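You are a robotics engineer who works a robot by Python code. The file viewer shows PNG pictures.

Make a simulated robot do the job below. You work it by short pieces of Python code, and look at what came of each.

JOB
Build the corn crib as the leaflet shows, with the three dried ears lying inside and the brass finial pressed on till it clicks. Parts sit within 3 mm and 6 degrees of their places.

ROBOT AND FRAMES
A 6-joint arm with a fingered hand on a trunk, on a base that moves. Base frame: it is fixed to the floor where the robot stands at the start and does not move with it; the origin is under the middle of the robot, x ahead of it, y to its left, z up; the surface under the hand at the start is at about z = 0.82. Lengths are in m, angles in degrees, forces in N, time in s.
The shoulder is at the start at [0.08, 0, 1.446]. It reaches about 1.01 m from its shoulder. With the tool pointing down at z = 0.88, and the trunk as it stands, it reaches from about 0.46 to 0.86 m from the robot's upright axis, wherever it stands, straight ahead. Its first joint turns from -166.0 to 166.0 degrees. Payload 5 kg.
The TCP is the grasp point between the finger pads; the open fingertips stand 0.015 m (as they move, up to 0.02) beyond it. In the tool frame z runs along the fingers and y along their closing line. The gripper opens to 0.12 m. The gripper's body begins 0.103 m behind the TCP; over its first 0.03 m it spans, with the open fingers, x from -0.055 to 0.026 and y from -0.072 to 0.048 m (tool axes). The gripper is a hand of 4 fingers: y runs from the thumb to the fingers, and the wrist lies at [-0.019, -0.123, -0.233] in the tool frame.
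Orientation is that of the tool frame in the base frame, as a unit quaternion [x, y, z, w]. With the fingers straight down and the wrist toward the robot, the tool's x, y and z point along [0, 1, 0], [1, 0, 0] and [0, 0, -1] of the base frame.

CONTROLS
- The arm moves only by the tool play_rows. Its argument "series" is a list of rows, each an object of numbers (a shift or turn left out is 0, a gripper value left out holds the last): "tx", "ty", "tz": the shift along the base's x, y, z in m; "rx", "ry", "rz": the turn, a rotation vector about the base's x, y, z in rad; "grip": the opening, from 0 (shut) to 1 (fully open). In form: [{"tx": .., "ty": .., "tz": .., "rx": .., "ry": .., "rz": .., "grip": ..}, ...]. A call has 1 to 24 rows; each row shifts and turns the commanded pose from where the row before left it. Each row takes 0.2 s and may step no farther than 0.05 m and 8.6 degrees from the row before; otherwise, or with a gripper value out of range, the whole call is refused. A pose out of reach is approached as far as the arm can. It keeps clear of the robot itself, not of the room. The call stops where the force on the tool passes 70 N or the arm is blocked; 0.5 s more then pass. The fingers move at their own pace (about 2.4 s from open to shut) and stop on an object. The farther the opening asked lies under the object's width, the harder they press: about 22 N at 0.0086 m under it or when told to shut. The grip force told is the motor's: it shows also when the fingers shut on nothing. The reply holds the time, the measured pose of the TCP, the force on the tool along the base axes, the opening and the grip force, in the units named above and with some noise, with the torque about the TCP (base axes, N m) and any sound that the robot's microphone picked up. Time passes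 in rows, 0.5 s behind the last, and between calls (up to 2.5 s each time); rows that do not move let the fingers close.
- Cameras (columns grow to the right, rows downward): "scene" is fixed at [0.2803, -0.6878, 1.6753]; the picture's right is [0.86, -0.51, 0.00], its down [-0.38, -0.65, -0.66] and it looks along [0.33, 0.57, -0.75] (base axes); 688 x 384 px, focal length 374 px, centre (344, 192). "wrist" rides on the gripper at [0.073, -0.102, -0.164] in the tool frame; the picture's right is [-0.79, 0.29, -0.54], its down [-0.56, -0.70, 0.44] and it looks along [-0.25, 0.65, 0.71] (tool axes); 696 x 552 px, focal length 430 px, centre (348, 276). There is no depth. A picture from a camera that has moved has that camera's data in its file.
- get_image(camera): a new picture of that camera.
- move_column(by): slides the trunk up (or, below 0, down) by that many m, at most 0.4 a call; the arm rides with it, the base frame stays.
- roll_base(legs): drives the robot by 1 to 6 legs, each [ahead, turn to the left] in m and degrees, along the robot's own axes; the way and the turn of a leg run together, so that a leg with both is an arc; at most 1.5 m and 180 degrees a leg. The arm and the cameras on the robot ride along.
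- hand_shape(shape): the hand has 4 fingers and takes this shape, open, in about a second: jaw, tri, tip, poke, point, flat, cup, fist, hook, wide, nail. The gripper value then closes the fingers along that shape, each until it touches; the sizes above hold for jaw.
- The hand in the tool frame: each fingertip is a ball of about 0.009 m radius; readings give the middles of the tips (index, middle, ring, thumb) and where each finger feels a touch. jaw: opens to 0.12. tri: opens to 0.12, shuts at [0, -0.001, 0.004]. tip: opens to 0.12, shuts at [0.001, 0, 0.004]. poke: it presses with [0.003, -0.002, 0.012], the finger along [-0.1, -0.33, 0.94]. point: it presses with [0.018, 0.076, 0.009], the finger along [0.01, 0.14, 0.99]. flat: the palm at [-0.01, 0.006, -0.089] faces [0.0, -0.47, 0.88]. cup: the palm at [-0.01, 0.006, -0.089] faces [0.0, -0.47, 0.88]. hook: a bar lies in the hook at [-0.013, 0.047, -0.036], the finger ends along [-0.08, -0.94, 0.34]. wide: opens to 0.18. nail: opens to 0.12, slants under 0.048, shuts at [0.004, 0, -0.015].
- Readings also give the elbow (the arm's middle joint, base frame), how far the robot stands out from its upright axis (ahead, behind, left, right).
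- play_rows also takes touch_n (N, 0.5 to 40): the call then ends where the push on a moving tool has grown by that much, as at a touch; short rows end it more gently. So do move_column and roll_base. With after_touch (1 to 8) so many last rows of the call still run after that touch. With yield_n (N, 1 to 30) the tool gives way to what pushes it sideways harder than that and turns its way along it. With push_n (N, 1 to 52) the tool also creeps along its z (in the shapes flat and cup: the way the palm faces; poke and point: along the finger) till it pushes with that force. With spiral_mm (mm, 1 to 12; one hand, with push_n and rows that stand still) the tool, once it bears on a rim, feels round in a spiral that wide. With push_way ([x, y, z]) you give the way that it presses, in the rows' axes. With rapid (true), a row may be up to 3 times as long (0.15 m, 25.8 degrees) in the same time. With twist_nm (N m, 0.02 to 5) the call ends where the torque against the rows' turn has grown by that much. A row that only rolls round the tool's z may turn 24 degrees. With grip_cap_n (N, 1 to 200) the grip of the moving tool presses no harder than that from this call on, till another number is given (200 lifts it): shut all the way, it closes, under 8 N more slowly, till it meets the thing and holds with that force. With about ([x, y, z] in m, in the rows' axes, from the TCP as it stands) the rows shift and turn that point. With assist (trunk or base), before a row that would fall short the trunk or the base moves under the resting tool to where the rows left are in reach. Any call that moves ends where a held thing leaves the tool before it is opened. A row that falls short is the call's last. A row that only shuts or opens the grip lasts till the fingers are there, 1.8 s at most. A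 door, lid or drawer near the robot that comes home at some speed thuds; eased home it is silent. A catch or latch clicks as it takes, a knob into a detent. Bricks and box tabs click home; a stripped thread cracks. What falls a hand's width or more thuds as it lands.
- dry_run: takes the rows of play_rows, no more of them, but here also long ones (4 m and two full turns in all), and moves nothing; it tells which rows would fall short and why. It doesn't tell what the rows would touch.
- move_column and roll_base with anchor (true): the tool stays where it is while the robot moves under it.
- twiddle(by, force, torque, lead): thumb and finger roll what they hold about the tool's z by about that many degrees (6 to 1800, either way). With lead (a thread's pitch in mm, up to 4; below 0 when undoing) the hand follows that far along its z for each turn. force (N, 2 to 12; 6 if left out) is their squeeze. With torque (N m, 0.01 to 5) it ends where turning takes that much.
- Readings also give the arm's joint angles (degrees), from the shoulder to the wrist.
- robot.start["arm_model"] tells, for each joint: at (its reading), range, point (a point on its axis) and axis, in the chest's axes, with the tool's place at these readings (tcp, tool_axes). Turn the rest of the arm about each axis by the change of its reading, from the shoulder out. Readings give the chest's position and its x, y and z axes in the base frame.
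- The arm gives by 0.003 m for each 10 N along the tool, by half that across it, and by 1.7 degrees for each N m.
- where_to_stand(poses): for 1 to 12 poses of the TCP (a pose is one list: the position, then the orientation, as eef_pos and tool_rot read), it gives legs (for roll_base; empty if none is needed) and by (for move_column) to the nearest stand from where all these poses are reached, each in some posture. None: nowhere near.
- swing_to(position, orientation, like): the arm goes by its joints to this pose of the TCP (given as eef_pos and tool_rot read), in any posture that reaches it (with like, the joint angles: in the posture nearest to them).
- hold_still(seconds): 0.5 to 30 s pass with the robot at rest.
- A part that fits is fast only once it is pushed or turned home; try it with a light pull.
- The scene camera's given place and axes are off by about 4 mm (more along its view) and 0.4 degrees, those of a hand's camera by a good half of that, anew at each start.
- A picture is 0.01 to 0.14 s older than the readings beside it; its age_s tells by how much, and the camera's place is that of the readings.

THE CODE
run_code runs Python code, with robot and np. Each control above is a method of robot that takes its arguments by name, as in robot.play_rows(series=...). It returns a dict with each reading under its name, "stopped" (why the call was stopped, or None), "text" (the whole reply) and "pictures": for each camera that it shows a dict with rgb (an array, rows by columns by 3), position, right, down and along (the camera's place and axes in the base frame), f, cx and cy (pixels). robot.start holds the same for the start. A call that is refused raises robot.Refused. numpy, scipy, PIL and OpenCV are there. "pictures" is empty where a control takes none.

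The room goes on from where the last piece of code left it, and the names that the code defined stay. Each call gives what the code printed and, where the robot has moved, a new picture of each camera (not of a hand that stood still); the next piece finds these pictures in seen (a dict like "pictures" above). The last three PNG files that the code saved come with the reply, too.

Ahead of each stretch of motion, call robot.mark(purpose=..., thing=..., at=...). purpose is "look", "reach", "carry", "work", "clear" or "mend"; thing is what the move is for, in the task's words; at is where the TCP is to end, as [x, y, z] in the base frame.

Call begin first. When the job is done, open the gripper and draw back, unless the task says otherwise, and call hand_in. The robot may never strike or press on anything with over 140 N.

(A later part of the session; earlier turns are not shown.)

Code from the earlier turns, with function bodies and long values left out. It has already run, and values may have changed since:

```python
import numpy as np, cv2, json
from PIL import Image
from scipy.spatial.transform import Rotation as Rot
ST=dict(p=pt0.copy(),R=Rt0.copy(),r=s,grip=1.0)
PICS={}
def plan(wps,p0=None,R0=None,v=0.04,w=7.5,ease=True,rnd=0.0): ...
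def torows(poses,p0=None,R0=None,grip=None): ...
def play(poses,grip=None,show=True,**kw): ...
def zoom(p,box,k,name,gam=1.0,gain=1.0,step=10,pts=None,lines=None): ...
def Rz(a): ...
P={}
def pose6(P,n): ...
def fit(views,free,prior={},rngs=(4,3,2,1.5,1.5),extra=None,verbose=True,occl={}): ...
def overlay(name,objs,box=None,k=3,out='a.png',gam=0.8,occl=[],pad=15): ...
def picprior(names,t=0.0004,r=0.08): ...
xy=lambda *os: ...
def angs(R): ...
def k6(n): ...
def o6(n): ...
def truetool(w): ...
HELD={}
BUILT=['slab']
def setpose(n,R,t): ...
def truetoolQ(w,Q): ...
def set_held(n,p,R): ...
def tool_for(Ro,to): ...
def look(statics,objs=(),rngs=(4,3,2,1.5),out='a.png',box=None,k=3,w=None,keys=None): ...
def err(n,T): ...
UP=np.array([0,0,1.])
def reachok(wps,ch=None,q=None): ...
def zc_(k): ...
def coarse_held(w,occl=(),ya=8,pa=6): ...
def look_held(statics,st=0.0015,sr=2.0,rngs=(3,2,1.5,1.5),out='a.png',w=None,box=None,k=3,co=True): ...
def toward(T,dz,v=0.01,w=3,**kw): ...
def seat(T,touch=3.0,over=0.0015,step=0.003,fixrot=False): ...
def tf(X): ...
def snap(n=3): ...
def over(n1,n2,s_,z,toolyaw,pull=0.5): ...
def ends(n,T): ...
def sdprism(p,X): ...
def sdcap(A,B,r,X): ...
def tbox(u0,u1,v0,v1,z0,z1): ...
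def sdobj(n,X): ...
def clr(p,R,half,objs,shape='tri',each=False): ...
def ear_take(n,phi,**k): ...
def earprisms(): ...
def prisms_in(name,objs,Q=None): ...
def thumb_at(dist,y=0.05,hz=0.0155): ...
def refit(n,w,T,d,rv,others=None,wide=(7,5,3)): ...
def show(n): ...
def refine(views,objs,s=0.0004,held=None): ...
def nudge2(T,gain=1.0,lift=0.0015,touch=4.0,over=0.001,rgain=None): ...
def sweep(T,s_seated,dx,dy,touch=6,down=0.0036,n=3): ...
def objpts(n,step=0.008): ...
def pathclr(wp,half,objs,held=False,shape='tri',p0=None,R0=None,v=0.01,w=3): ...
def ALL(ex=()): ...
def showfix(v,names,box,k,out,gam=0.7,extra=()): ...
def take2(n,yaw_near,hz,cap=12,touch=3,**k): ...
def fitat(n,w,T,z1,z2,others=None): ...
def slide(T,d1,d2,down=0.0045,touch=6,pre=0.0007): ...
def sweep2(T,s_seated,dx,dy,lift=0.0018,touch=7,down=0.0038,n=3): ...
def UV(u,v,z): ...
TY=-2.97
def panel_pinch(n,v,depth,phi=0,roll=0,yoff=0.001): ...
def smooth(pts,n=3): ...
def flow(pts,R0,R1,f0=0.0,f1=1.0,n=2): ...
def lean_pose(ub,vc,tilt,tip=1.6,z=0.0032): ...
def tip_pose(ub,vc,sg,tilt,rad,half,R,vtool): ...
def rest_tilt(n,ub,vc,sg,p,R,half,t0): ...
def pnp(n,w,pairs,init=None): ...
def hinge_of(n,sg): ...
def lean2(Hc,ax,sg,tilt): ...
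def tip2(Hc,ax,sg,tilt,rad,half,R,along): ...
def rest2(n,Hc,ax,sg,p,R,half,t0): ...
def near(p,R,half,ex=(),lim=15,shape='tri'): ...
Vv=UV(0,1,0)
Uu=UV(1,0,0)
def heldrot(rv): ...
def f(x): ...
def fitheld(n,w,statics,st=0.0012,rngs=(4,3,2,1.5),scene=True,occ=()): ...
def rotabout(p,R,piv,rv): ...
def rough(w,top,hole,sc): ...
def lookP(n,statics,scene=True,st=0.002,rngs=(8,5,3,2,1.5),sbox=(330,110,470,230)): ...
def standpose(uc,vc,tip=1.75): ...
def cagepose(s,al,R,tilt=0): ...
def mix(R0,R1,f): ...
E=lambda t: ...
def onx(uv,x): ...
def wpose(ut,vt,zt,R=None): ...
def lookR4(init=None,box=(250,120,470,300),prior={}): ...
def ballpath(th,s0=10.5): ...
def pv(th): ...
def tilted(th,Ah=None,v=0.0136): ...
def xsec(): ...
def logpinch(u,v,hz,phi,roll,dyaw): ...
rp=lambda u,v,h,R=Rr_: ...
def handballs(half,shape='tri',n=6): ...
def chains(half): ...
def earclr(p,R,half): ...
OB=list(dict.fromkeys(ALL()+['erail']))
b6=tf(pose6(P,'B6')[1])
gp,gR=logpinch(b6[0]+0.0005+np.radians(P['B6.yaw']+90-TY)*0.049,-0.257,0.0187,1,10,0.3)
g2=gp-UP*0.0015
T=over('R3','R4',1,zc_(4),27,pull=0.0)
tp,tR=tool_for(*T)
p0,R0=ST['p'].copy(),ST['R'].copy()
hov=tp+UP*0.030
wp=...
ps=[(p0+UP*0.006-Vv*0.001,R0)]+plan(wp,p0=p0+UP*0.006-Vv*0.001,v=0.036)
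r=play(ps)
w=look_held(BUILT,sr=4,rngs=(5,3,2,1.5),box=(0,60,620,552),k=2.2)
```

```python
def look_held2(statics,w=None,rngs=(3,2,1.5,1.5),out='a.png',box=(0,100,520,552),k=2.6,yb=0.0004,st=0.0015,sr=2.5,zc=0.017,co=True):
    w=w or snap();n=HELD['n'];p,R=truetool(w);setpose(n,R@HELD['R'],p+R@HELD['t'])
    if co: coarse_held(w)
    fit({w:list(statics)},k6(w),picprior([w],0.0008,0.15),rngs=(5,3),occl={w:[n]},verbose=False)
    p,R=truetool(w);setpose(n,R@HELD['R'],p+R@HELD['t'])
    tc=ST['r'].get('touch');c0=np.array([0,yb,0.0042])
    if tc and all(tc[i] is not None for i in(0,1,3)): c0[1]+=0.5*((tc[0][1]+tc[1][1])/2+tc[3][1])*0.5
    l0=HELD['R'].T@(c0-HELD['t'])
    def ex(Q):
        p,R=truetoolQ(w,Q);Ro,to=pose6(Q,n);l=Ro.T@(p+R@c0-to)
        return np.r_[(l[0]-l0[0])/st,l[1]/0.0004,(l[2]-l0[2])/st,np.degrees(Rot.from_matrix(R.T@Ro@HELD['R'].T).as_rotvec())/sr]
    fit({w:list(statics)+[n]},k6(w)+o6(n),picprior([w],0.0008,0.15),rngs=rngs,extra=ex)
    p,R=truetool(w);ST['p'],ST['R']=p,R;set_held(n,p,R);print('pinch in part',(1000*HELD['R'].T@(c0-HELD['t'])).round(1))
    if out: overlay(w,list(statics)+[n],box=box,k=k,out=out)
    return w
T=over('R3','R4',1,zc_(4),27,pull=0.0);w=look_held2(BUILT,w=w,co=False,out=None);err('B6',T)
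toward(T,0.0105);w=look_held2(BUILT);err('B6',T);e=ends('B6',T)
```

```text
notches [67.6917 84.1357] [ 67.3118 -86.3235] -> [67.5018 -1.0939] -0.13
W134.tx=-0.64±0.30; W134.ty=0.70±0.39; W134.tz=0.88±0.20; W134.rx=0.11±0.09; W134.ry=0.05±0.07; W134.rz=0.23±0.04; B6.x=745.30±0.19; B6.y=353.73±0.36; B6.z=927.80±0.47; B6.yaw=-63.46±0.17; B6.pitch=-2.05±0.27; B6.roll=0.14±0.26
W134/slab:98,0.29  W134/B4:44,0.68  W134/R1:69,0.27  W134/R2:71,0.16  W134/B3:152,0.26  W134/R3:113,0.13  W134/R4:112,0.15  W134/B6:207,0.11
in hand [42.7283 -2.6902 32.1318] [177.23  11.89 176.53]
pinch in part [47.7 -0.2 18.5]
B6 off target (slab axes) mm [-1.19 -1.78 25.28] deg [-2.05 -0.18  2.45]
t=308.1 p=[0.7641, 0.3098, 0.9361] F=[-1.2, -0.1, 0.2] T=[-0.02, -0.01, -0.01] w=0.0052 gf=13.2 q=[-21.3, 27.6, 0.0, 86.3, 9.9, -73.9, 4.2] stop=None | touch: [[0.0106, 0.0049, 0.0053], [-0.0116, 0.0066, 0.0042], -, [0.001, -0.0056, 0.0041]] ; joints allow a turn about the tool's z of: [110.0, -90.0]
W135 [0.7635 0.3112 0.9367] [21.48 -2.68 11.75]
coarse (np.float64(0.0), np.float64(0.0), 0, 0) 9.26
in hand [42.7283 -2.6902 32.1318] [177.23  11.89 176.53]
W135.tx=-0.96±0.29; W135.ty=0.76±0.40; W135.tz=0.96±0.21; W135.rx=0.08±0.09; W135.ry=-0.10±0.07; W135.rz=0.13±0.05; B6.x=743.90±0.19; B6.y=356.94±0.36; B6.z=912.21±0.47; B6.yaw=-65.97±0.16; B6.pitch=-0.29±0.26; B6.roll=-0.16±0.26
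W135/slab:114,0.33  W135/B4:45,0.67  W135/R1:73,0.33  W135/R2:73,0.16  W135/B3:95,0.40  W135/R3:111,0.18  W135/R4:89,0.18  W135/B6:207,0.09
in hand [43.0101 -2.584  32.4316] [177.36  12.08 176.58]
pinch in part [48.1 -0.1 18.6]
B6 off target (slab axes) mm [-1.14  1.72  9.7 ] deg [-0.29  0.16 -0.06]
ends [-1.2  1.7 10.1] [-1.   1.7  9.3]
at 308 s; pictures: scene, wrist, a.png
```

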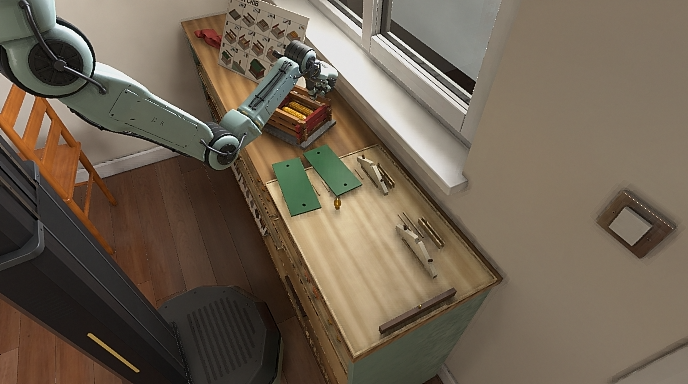

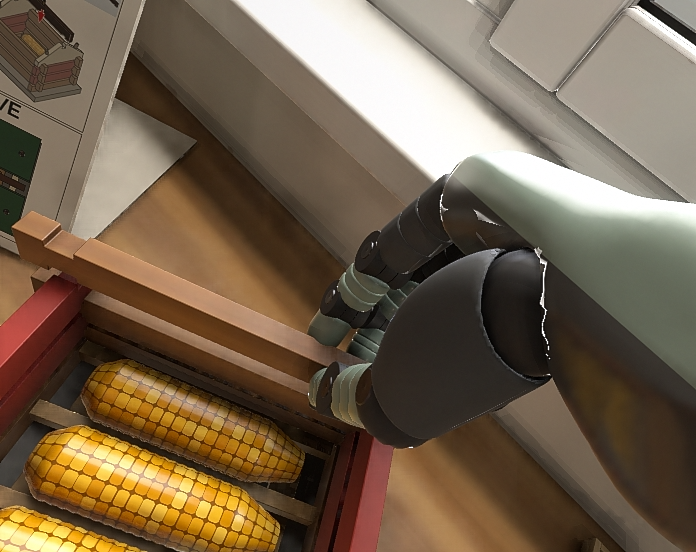

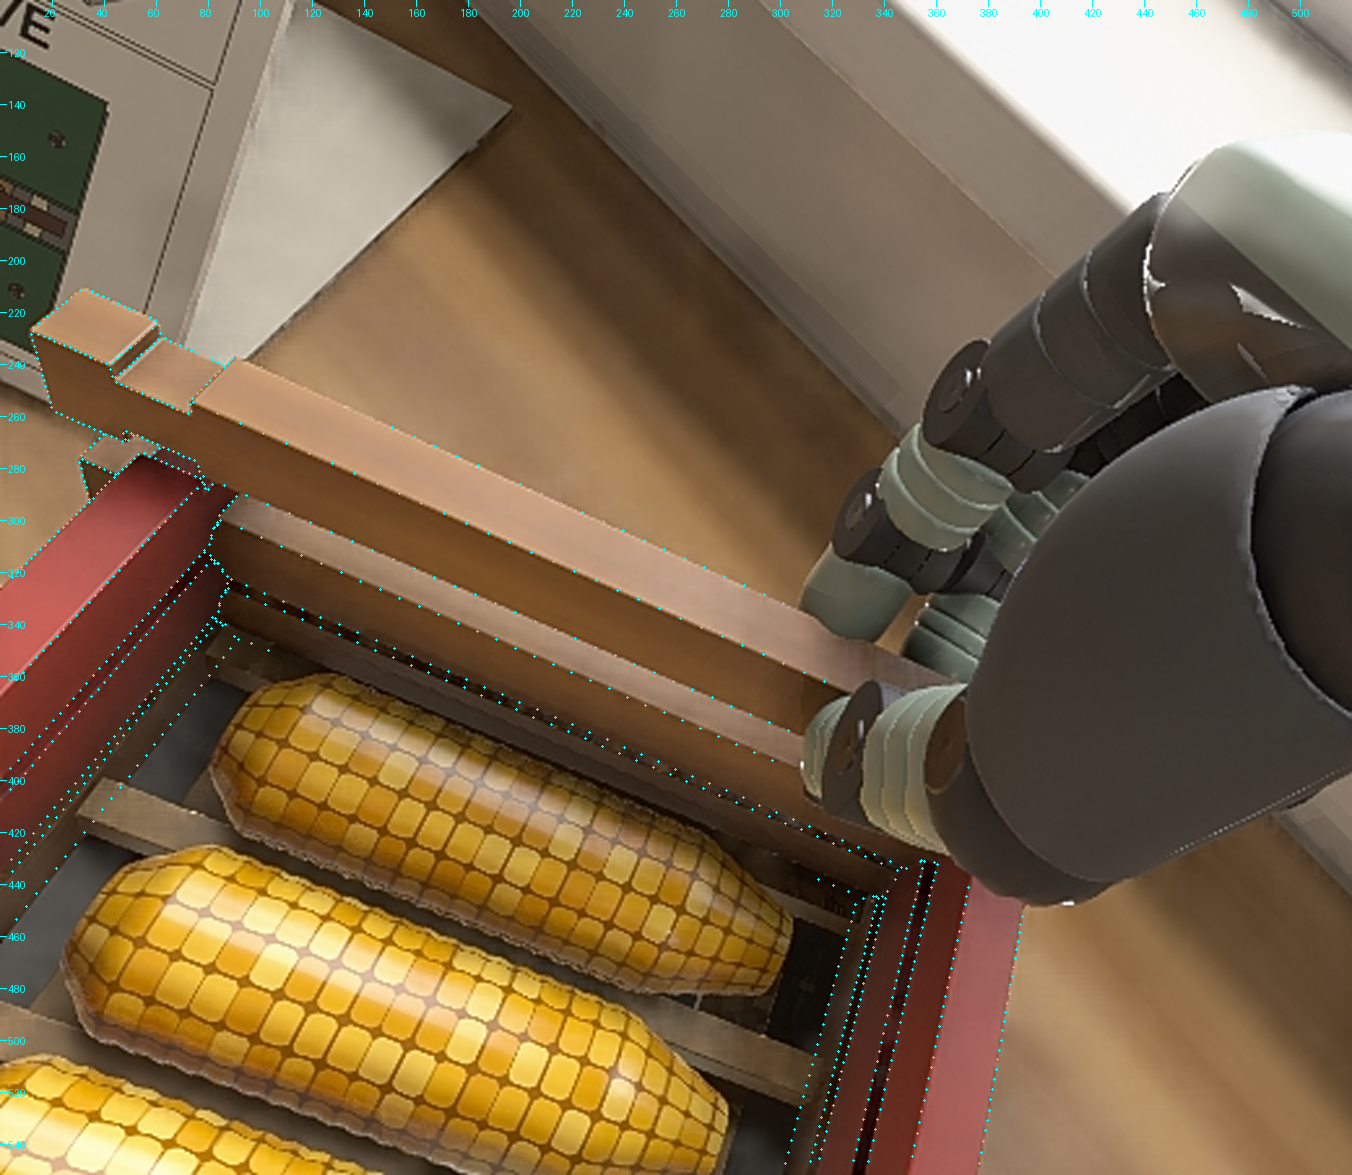

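```python
def lower2(T,dz=0.009,tol=0.0007,ta=0.5,statics=None,**k):
    statics=BUILT if statics is None else statics;n=HELD['n']
    toward(T,dz);w=look_held2(statics,out='b.png');err(n,T);e=ends(n,T)
    if abs(e[:,:2]).max()>tol*1000+0.2: print('still off');return w
    seat(T,**k);w=look_held2(statics);err(n,T);ends(n,T);return w
w=lower2(T)
```

```text
t=308.7 p=[0.7651, 0.3094, 0.9357] F=[0.6, -0.4, -0.8] T=[0.0, -0.01, 0.02] w=0.0052 gf=13.2 q=[-20.9, 27.8, 0.0, 85.7, 10.8, -73.5, 3.9] stop=None | touch: [[0.011, 0.0065, 0.0049], [-0.0124, 0.0053, 0.005], -, [-0.0006, -0.0057, 0.0044]] ; joints allow a turn about the tool's z of: [110.0, -90.0]
W136 [0.7652 0.3107 0.9361] [21.53 -2.73 12.46]
coarse (np.float64(1.0), np.float64(1.0), 0, 0) 9.2
in hand [43.5295 -1.8246 31.6767] [178.37  11.08 176.62]
W136.tx=-0.24±0.28; W136.ty=0.70±0.39; W136.tz=1.34±0.20; W136.rx=0.14±0.09; W136.ry=0.02±0.07; W136.rz=0.18±0.05; B6.x=747.61±0.19; B6.y=356.95±0.37; B6.z=913.47±0.46; B6.yaw=-66.85±0.16; B6.pitch=1.45±0.26; B6.roll=1.21±0.26
W136/slab:107,0.28  W136/B4:47,0.55  W136/R1:75,0.20  W136/R2:73,0.22  W136/B3:125,0.34  W136/R3:115,0.18  W136/R4:93,0.19  W136/B6:208,0.08
in hand [43.5751 -1.2954 31.5629] [178.32  11.07 177.97]
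pinch in part [48.1 -0.2 18.5]
B6 off target (slab axes) mm [ 2.24  0.21 10.95] deg [ 1.44 -1.23 -0.96]
ends [0.8 0.3 8.8] [ 3.6  0.2 13.1]
still off
at 309 s; pictures: scene, wrist, b.png
```

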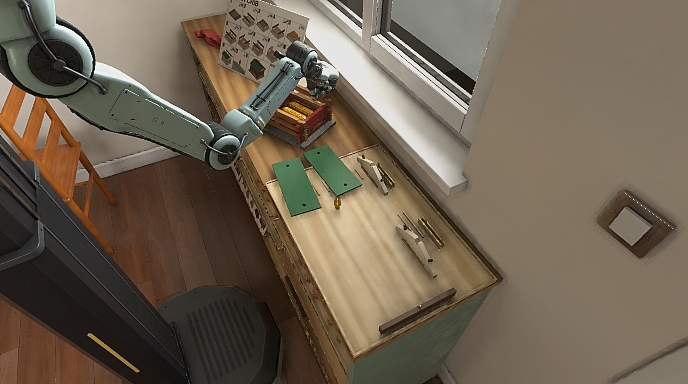

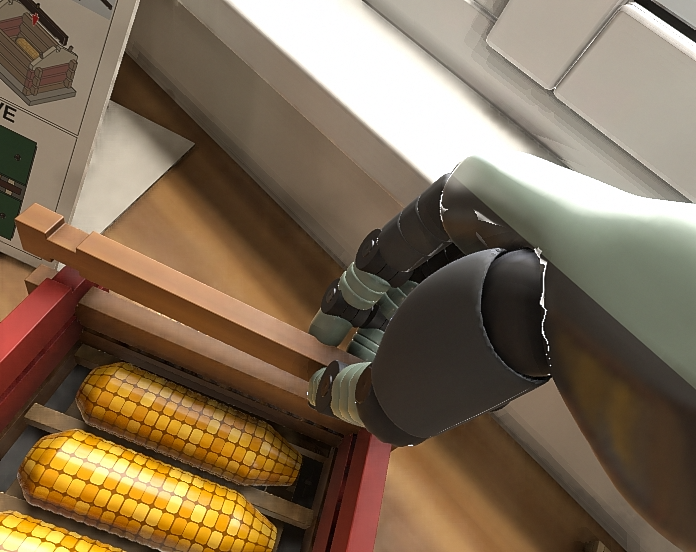

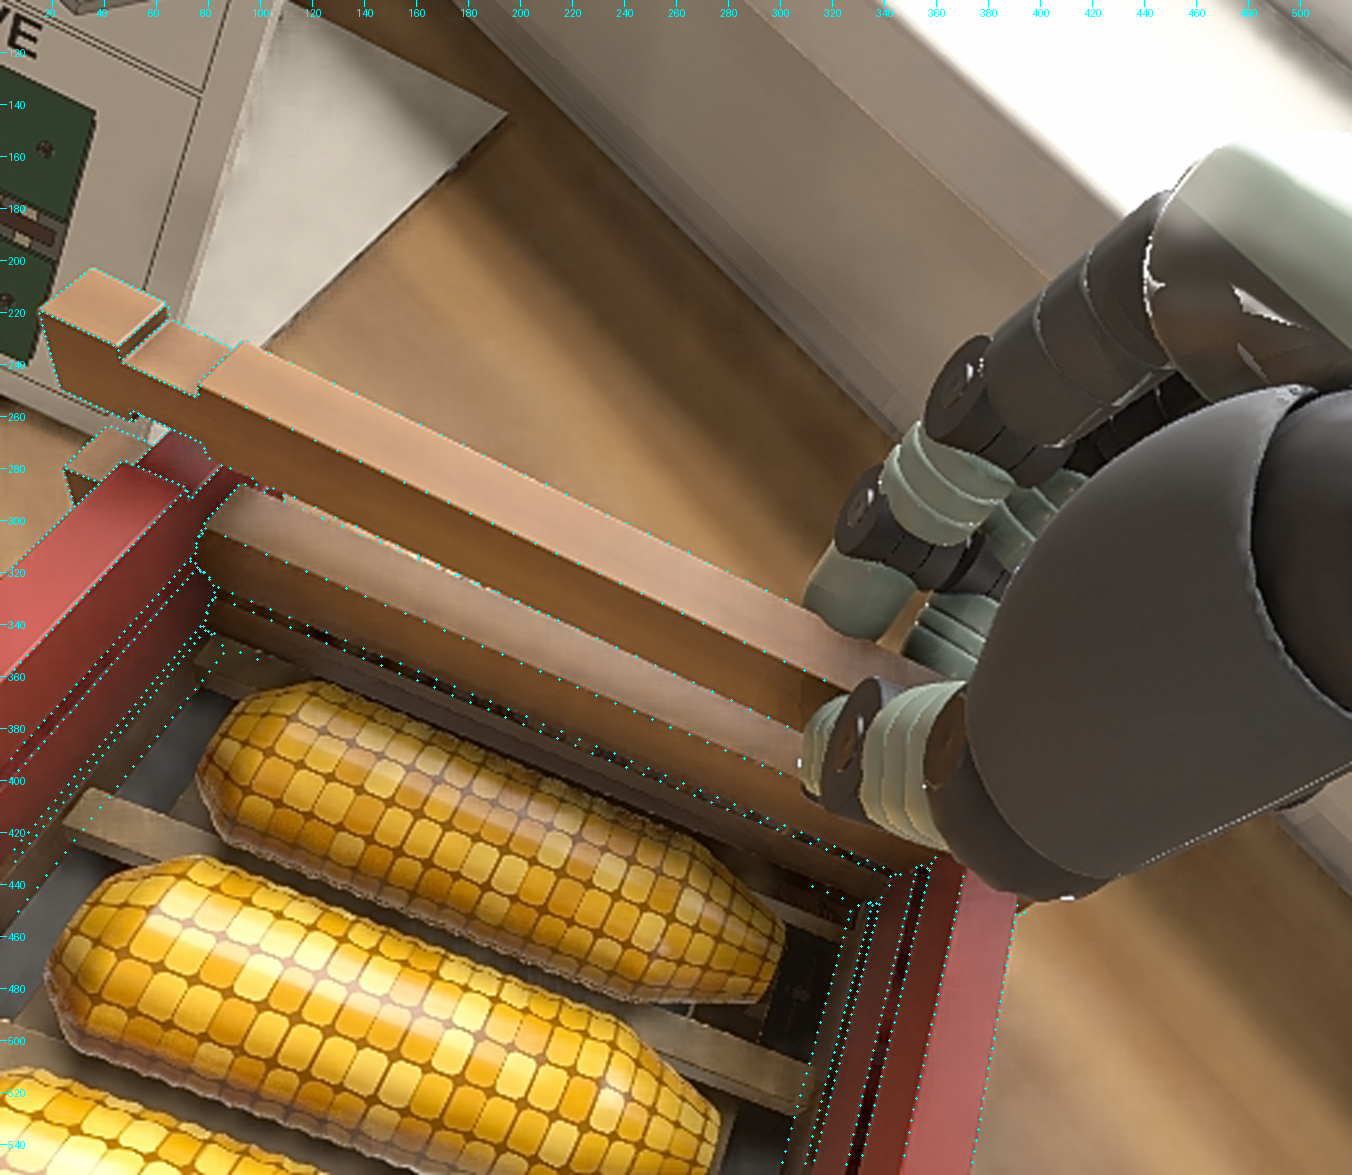

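```python
r=seat(T,touch=3.0,step=0.0025);w=look_held2(BUILT);err('B6',T);e=ends('B6',T)
```

```text
t=310.1 p=[0.7648, 0.3091, 0.9345] F=[0.5, -0.2, 0.8] T=[0.01, -0.01, 0.0] w=0.0052 gf=13.5 q=[-20.7, 27.7, 0.0, 85.4, 11.4, -73.2, 2.8] stop=stopped in row 4: the force on the tool changed by as much as was asked; the commanded pose now lies on the row's line, as far along as the tool got | touch: [[0.0112, 0.0057, 0.0049], [-0.0124, 0.0058, 0.0043], -, [0.0003, -0.0062, 0.0039]] ; joints allow a turn about the tool's z of: [110.0, -90.0] ; stopped in row 4: the force on the tool changed by as much as was asked; the commanded pose now lies on the row's line, as far along as the tool got
W137 [0.7647 0.3098 0.9345] [22.37 -2.78 12.28]
coarse (np.float64(0.5), np.float64(-1.0), 0, 0) 9.41
in hand [43.1058 -0.9193 32.3193] [178.82  12.07 177.94]
W137.tx=-0.96±0.28; W137.ty=1.29±0.39; W137.tz=2.06±0.20; W137.rx=0.11±0.09; W137.ry=-0.05±0.07; W137.rz=0.15±0.05; B6.x=746.55±0.20; B6.y=355.76±0.38; B6.z=909.91±0.47; B6.yaw=-66.65±0.16; B6.pitch=-0.13±0.27; B6.roll=0.82±0.26
W137/slab:108,0.30  W137/B4:48,0.56  W137/R1:73,0.32  W137/R2:75,0.29  W137/B3:96,0.38  W137/R3:113,0.16  W137/R4:90,0.17  W137/B6:204,0.10
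in hand [43.059  -0.9673 32.0756] [178.94  12.52 177.72]
pinch in part [48.1 -0.3 17.9]
B6 off target (slab axes) mm [ 0.79 -0.44  7.4 ] deg [-0.13 -0.82 -0.74]
ends [-0.3 -0.4  7.6] [ 1.9 -0.5  7.2]
at 310 s; pictures: scene, wrist, a.png
```

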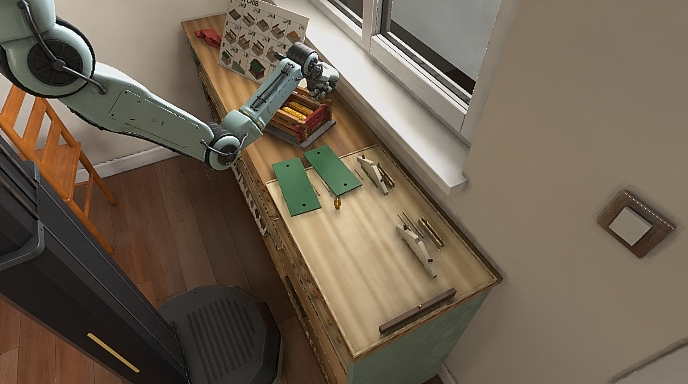

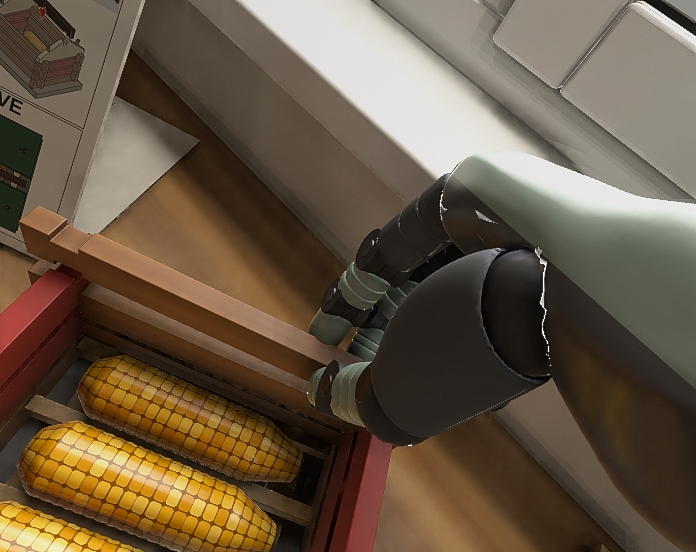

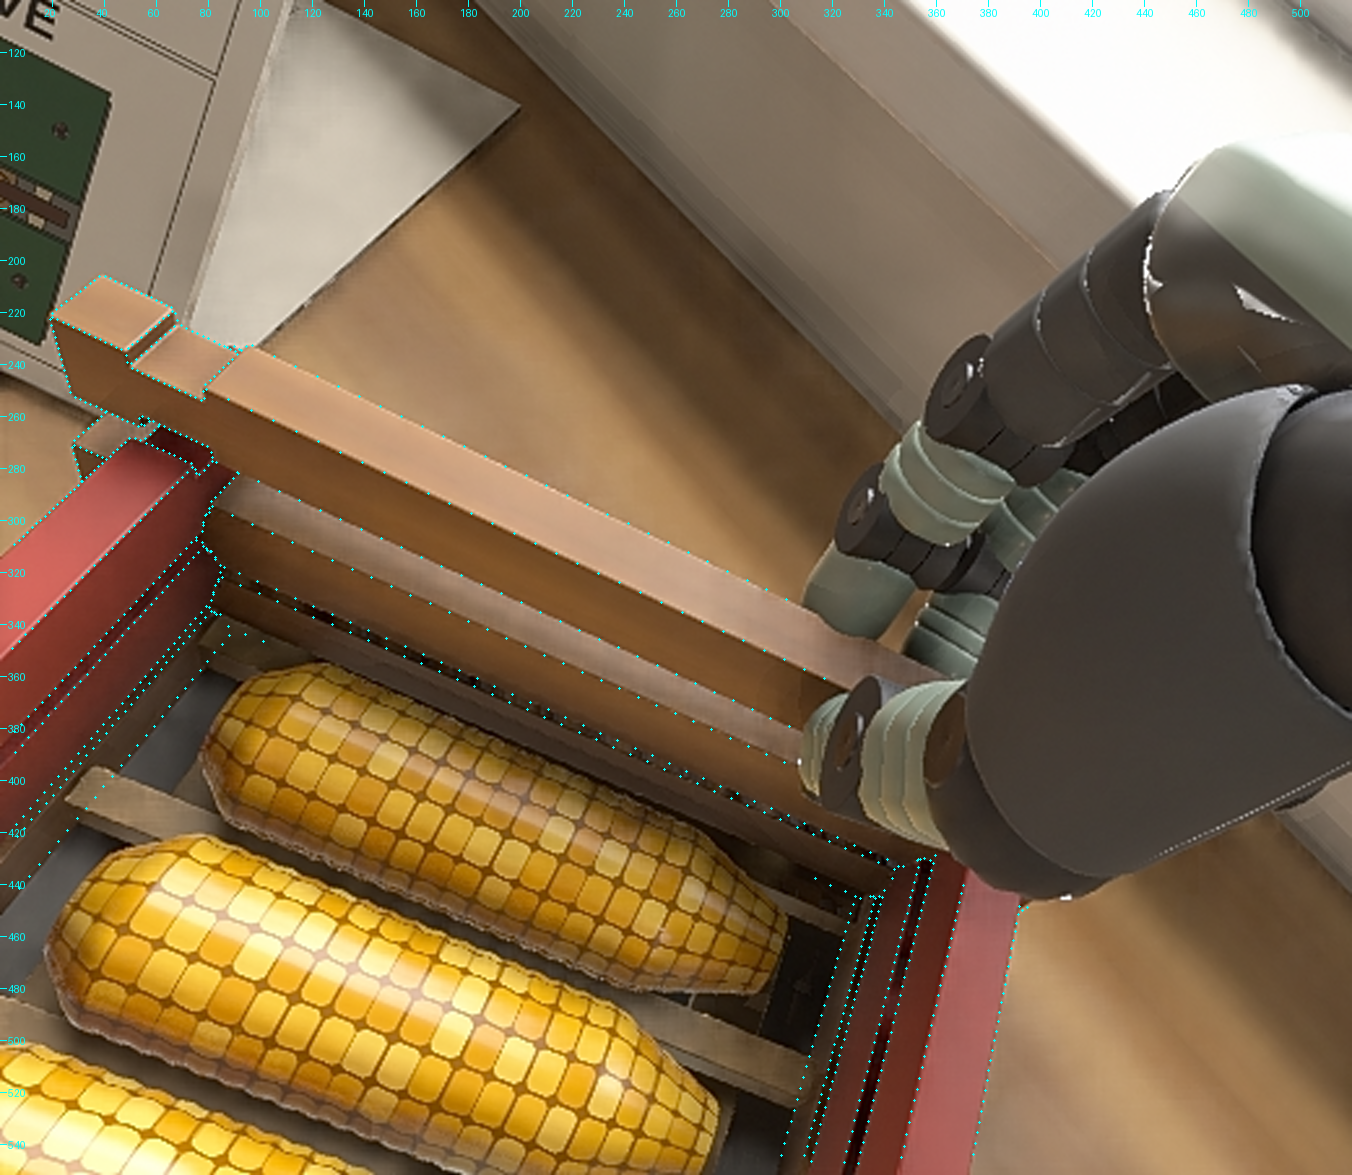

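```python
r=slide(T,(0.7,1.2),(-2.4,1.2),down=0.0055);w=look_held2(BUILT);err('B6',T);e=ends('B6',T)
```

```text
t=311.5 p=[0.7649, 0.31, 0.9313] F=[0.5, 0.0, 6.1] T=[-0.07, 0.0, -0.05] w=0.0053 gf=12.9 q=[-20.6, 27.7, 0.0, 85.0, 12.1, -73.0, 1.4] stop=None | touch: [[0.0106, 0.006, 0.0054], [-0.0127, 0.0062, 0.0045], -, [-0.0005, -0.0063, 0.0036]] ; joints allow a turn about the tool's z of: [110.0, -80.0]
W138 [0.7649 0.3111 0.9317] [23.61 -2.94 12.12]
coarse (np.float64(0.5), np.float64(-1.0), 0, 0) 8.7
in hand [42.578  -0.5957 32.8229] [179.44  13.52 177.7 ]
W138.tx=0.36±0.31; W138.ty=1.48±0.39; W138.tz=0.88±0.20; W138.rx=0.09±0.09; W138.ry=-0.23±0.07; W138.rz=0.27±0.05; B6.x=745.66±0.20; B6.y=355.65±0.40; B6.z=907.75±0.48; B6.yaw=-65.94±0.18; B6.pitch=-1.01±0.29; B6.roll=0.21±0.27
W138/slab:107,0.25  W138/B4:44,0.70  W138/R1:73,0.29  W138/R2:74,0.34  W138/B3:97,0.50  W138/R3:123,0.29  W138/R4:89,0.33  W138/B6:198,0.11
in hand [42.5895 -0.702  32.3083] [179.44  13.48 177.15]
pinch in part [48.  -0.2 17.4]
B6 off target (slab axes) mm [-0.07 -0.17  5.23] deg [-1.01 -0.21 -0.03]
ends [-0.1 -0.2  6.7] [-0.  -0.2  3.7]
at 312 s; pictures: scene, wrist, a.png
```

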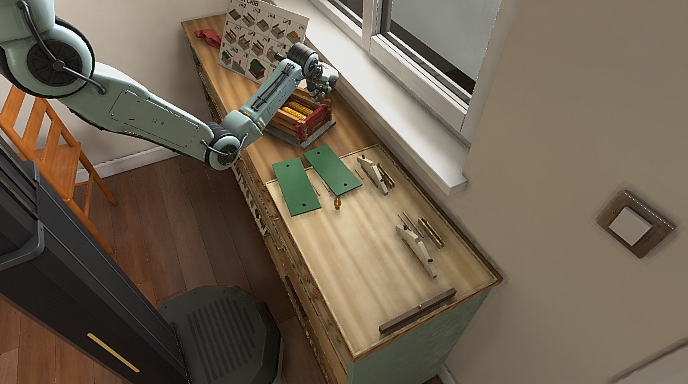

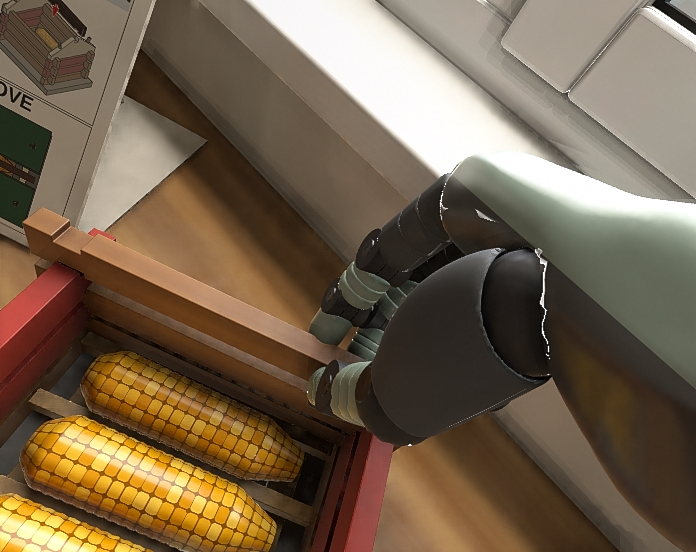

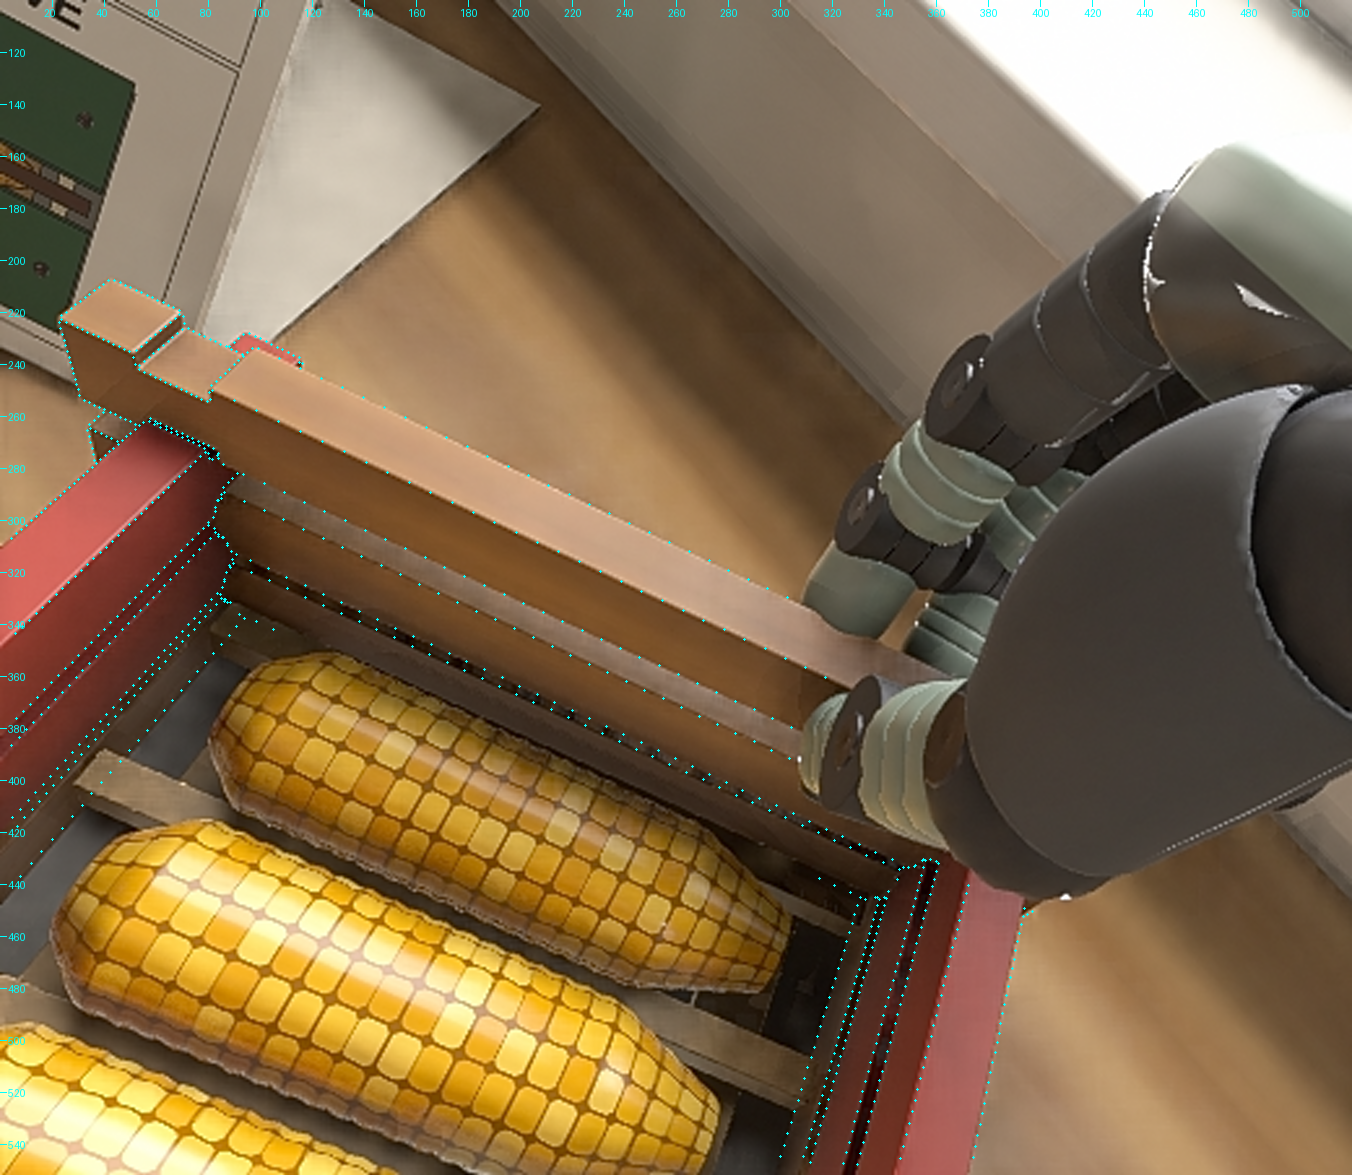

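```python
a=zoom(PICS[w],(20,200,130,310),6,None,gam=0.6,step=10);b=overlay(w,BUILT+['B6'],box=(20,200,130,310),k=6,out=None,gam=0.6)
I=Image.new('RGB',(1320,660));I.paste(a,(0,0));I.paste(b,(660,0));I.save('a.png')
a=zoom(PICS[w],(310,410,410,520),6,None,gam=0.6,step=10);b=overlay(w,BUILT+['B6'],box=(310,410,410,520),k=6,out=None,gam=0.6)
I=Image.new('RGB',(1200,660));I.paste(a,(0,0));I.paste(b,(600,0));I.save('b.png')
overlay('S'+w[1:],['B6','R4'],box=(295,80,345,130),k=16,out='c.png')
sv=dict(P)
def exz(Q):
    Ro,to=pose6(Q,'B6');return np.array([((to+Ro[:,0]*0.085)[2]-T[1][2]-0.0076)/0.0002,((to-Ro[:,0]*0.085)[2]-T[1][2]-0.0039)/0.0004])
fit({w:BUILT+['B6']},k6(w)+o6('B6')+xy('R4','R3'),{**picprior([w],0.0012,0.2),**{k:(P[k],0.0004 if k[-1]!='w' else 0.2) for k in xy('R4','R3')}},rngs=(2,1.5,1.5),extra=exz)
show('R3');show('R4');show('B6');P.update(sv)
```

```text
W138.tx=-0.29±0.45; W138.ty=1.46±0.52; W138.tz=0.45±0.27; W138.rx=0.15±0.12; W138.ry=-0.11±0.10; W138.rz=0.21±0.06; B6.x=745.32±0.13; B6.y=355.74±0.25; B6.z=908.24±0.20; B6.yaw=-66.01±0.11; B6.pitch=-1.24±0.13; B6.roll=0.32±0.27; R4.x=718.06±0.37; R4.y=250.89±0.19; R4.yaw=-156.22±0.15; R3.x=648.38±0.14; R3.y=406.35±0.14; R3.yaw=23.93±0.13
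W138/slab:118,0.47  W138/B4:44,0.66  W138/R1:73,0.37  W138/R2:75,0.17  W138/B3:96,0.42  W138/R3:124,0.20  W138/R4:89,0.34  W138/B6:198,0.11
R3 [67.55 84.54 50.74] [-68.52  85.22  50.74]
R4 [ 67.31 -86.01  50.74] [-68.76 -84.97  50.74]
B6 [67.5  83.95 68.14] [ 66.81 -86.05  71.83]
at 312 s; pictures: a.png, b.png, c.png
```

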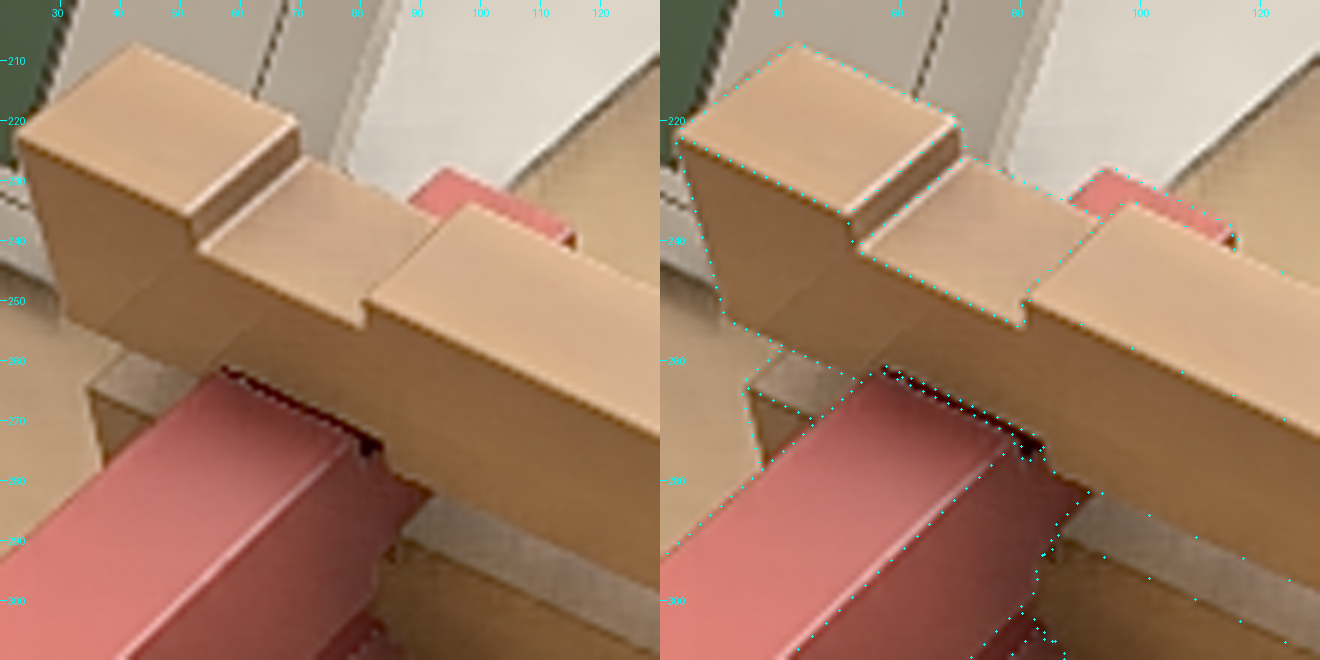

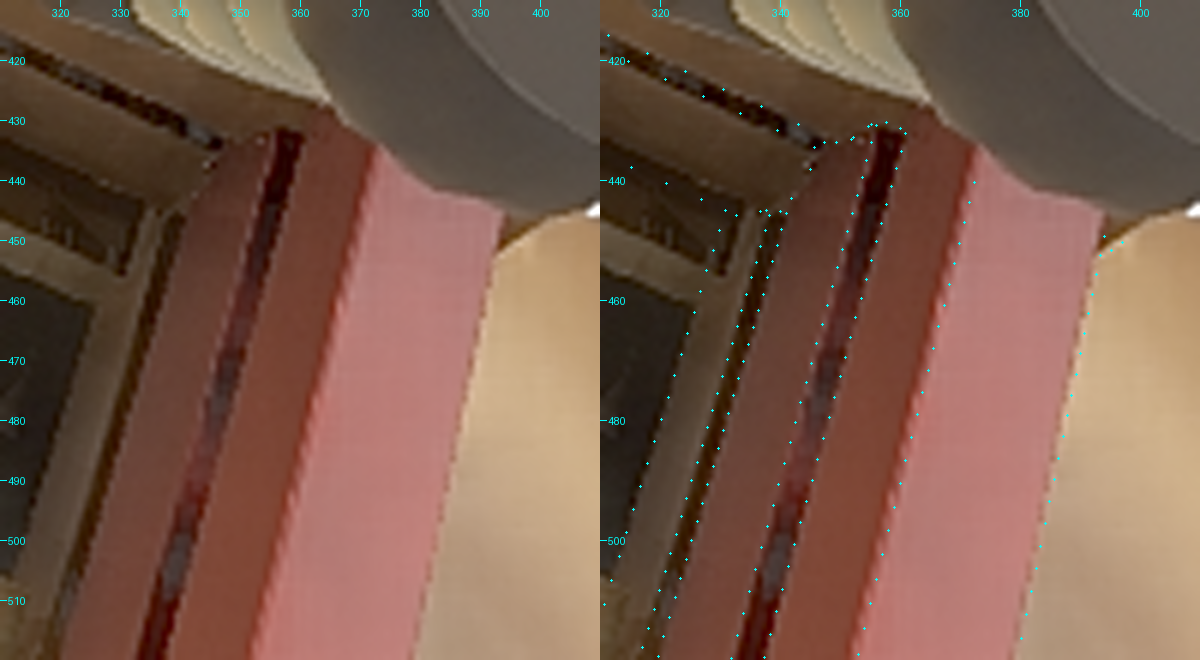

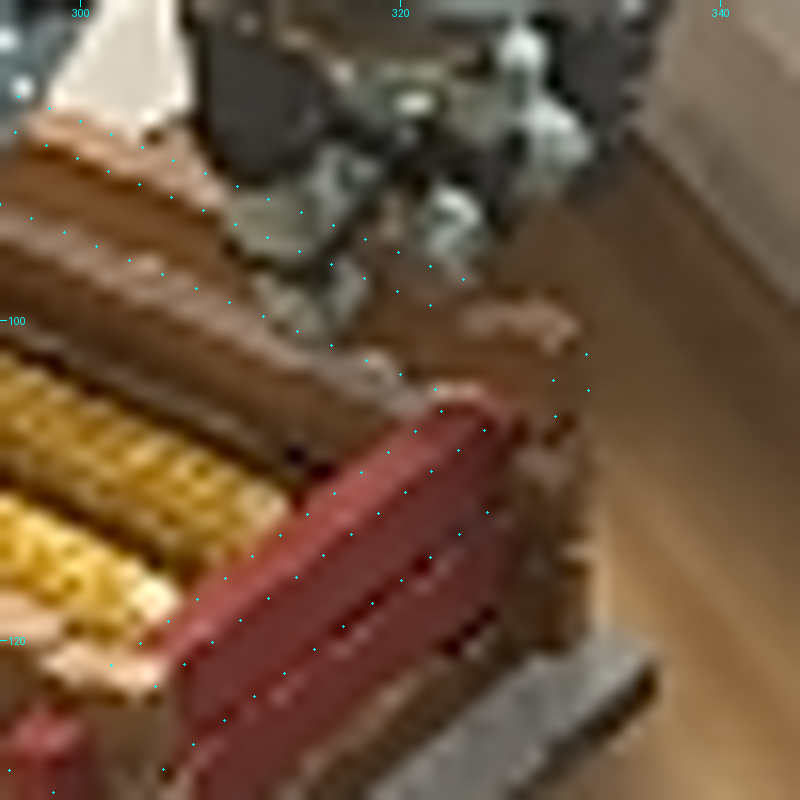

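```python
def shift(d1,d2,prof,touch=7):
    """move the +x end by d1, the -x end by d2 (slab mm); prof: (fraction, dz mm) per row"""
    n=HELD['n'];Ro,to=pose6(P,n);c=P['cR'] if n[0] in 'RG' and n!='RG' else P['cB'];Rs=pose6(P,'slab')[0]
    a,b=Rs@np.r_[d1,0]/1000,Rs@np.r_[d2,0]/1000;d=(a+b)/2;ang=np.degrees(np.cross(Ro[:,0],(a-b)/2)[2]/c);ps=[]
    for f,z in prof:
        M=Rz(ang*f);ps.append((to+M@(ST['p']-to)+d*f+UP*z/1000,M@ST['R']))
    return play(ps,touch_n=touch)
r=shift((1.3,0.9),(0.0,0.9),[(0.2,2),(0.55,3.3),(1,3.2),(1,1.6),(1,0),(1,-1.6),(1,-3.0)],touch=6)
w=look_held2(BUILT);err('B6',T);e=ends('B6',T)
```

```text
t=313.7 p=[0.7651, 0.3107, 0.9286] F=[0.3, -0.1, 0.2] T=[0.02, 0.0, 0.02] w=0.0052 gf=13.4 q=[-20.5, 27.9, 0.0, 84.1, 12.5, -72.6, 0.7] stop=stopped in row 7: the force on the tool changed by as much as was asked; the commanded pose now lies on the row's line, as far along as the tool got | touch: [[0.0104, 0.0054, 0.0046], [-0.0119, 0.006, 0.0045], -, [0.0, -0.0058, 0.0037]] ; joints allow a turn about the tool's z of: [110.0, -80.0] ; stopped in row 7: the force on the tool changed by as much as was asked; the commanded pose now lies on the row's line, as far along as the tool got
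W139 [0.765  0.3115 0.9286] [24.1  -2.79 12.09]
coarse (np.float64(0.5), np.float64(1.0), 0.001, -0.001) 8.38
in hand [44.0728 -1.3261 31.5608] [179.94  12.48 177.16]
W139.tx=-0.12±0.29; W139.ty=1.33±0.38; W139.tz=1.69±0.20; W139.rx=0.09±0.09; W139.ry=-0.20±0.07; W139.rz=0.25±0.05; B6.x=745.52±0.20; B6.y=356.99±0.39; B6.z=905.15±0.48; B6.yaw=-64.99±0.18; B6.pitch=1.08±0.29; B6.roll=1.89±0.28
W139/slab:117,0.51  W139/B4:46,0.74  W139/R1:72,0.44  W139/R2:73,0.47  W139/B3:94,0.34  W139/R3:115,0.20  W139/R4:87,0.35  W139/B6:205,0.13
in hand [43.5444 -0.5699 31.3199] [179.08  11.3  178.89]
pinch in part [48.  -0.1 18.1]
B6 off target (slab axes) mm [0.35 1.1  2.63] deg [ 1.09 -1.89  0.9 ]
ends [1.7 1.1 1. ] [-1.   1.1  4.2]
at 314 s; pictures: scene, wrist, a.png
```

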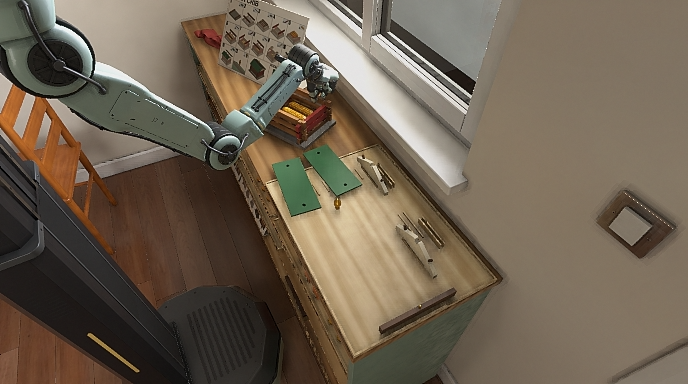

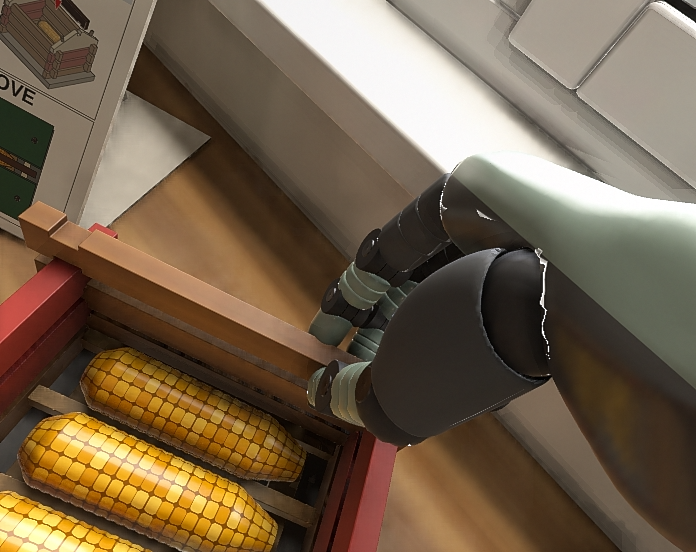

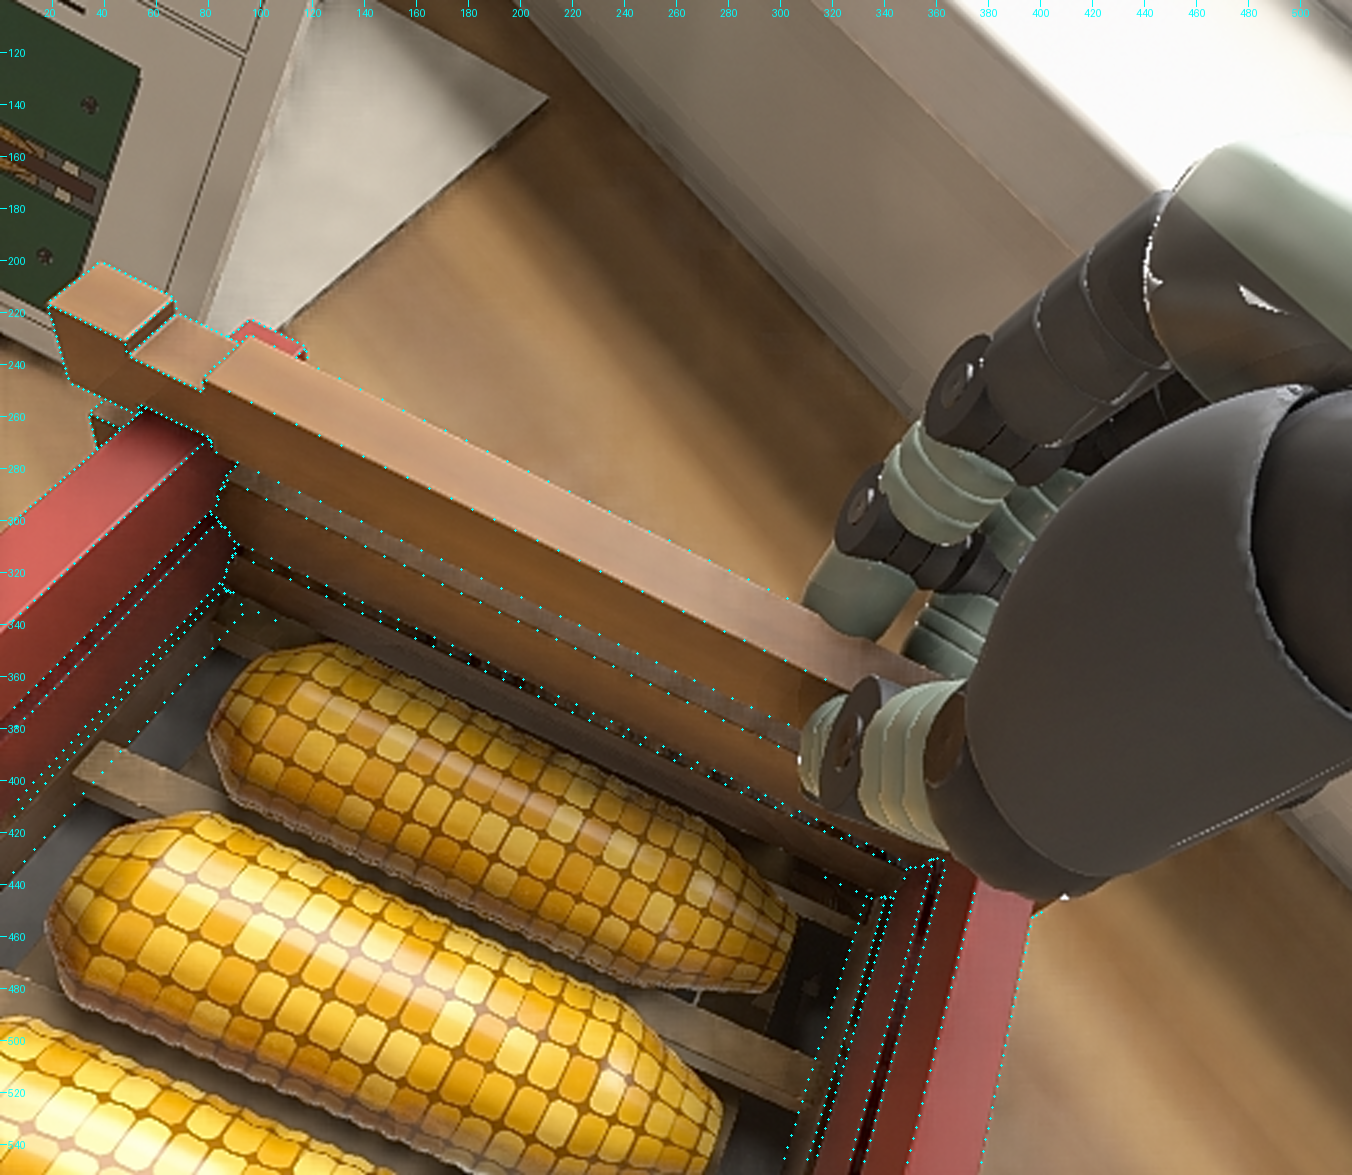

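```python
sv=dict(P)
for ww in('W137','W138',w):
    P.update(sv);objs=['R4','R3','B3']
    fit({ww:[b for b in BUILT]},k6(ww)+xy(*objs),{**picprior([ww],0.0012,0.2),**{k:(P[k],0.001 if k[-1]!='w' else 0.5) for k in xy(*objs)}},rngs=(2,1.5,1.5),occl={ww:['B6']},verbose=False)
    print(ww,[P[k] for k in k6(ww)]);[show(n) for n in objs];Rs,ts=pose6(P,'slab');p,R=truetool(ww);print('pinch',(p+R@np.array([0,0.0003,0.0042])-ts)@Rs*1000)
P.update(sv)
S=[zoom(PICS['S%d'%i],(308,90,338,125),14,None,gam=0.7,step=10) for i in(137,138,139)]
I=Image.new('RGB',(1260,490));[I.paste(s_,(420*i,0)) for i,s_ in enumerate(S)];I.save('c.png')
a=zoom(PICS[w],(20,195,130,305),6,None,gam=0.6,step=10);b=zoom(PICS[w],(310,410,420,520),6,None,gam=0.6,step=10)
I=Image.new('RGB',(1320,660));I.paste(a,(0,0));I.paste(b,(660,0));I.save('a.png')
```

```text
W137 [-0.0017124653607806448, 0.0008093299051248337, 0.0019930373543737413, 0.10132021174819168, 0.09247168281684454, 0.04637645246444211]
R4 [ 67.31 -86.09  50.74] [-68.76 -85.09  50.74]
R3 [67.66 84.34 50.74] [-68.41  85.36  50.74]
B3 [68.26 84.42 37.22] [ 67.95 -85.62  37.22]
pinch [ 67.2975 -49.2332  89.8805]
W138 [-0.0002016055339748867, 0.0013027656327085223, 0.0007741943985778653, 0.1656216641680153, -0.10990344092964573, 0.21276410312915753]
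R4 [ 67.31 -86.05  50.74] [-68.75 -84.74  50.74]
R3 [67.95 84.51 50.74] [-68.12  85.03  50.74]
B3 [68.4  84.25 37.22] [ 67.73 -85.79  37.22]
pinch [ 67.1885 -48.6356  88.0006]
W139 [-0.0015915575112362618, 0.00020666259866849827, 0.0014782953445022615, 0.018854684750296603, 0.0711429501437893, 0.04416723240073029]
R4 [ 67.32 -85.59  50.74] [-68.76 -85.05  50.74]
R3 [67.89 84.67 50.74] [-68.18  85.47  50.74]
B3 [68.27 84.6  37.22] [ 67.79 -85.44  37.22]
pinch [ 68.0579 -47.6301  84.5582]
at 314 s; pictures: c.png, a.png
```

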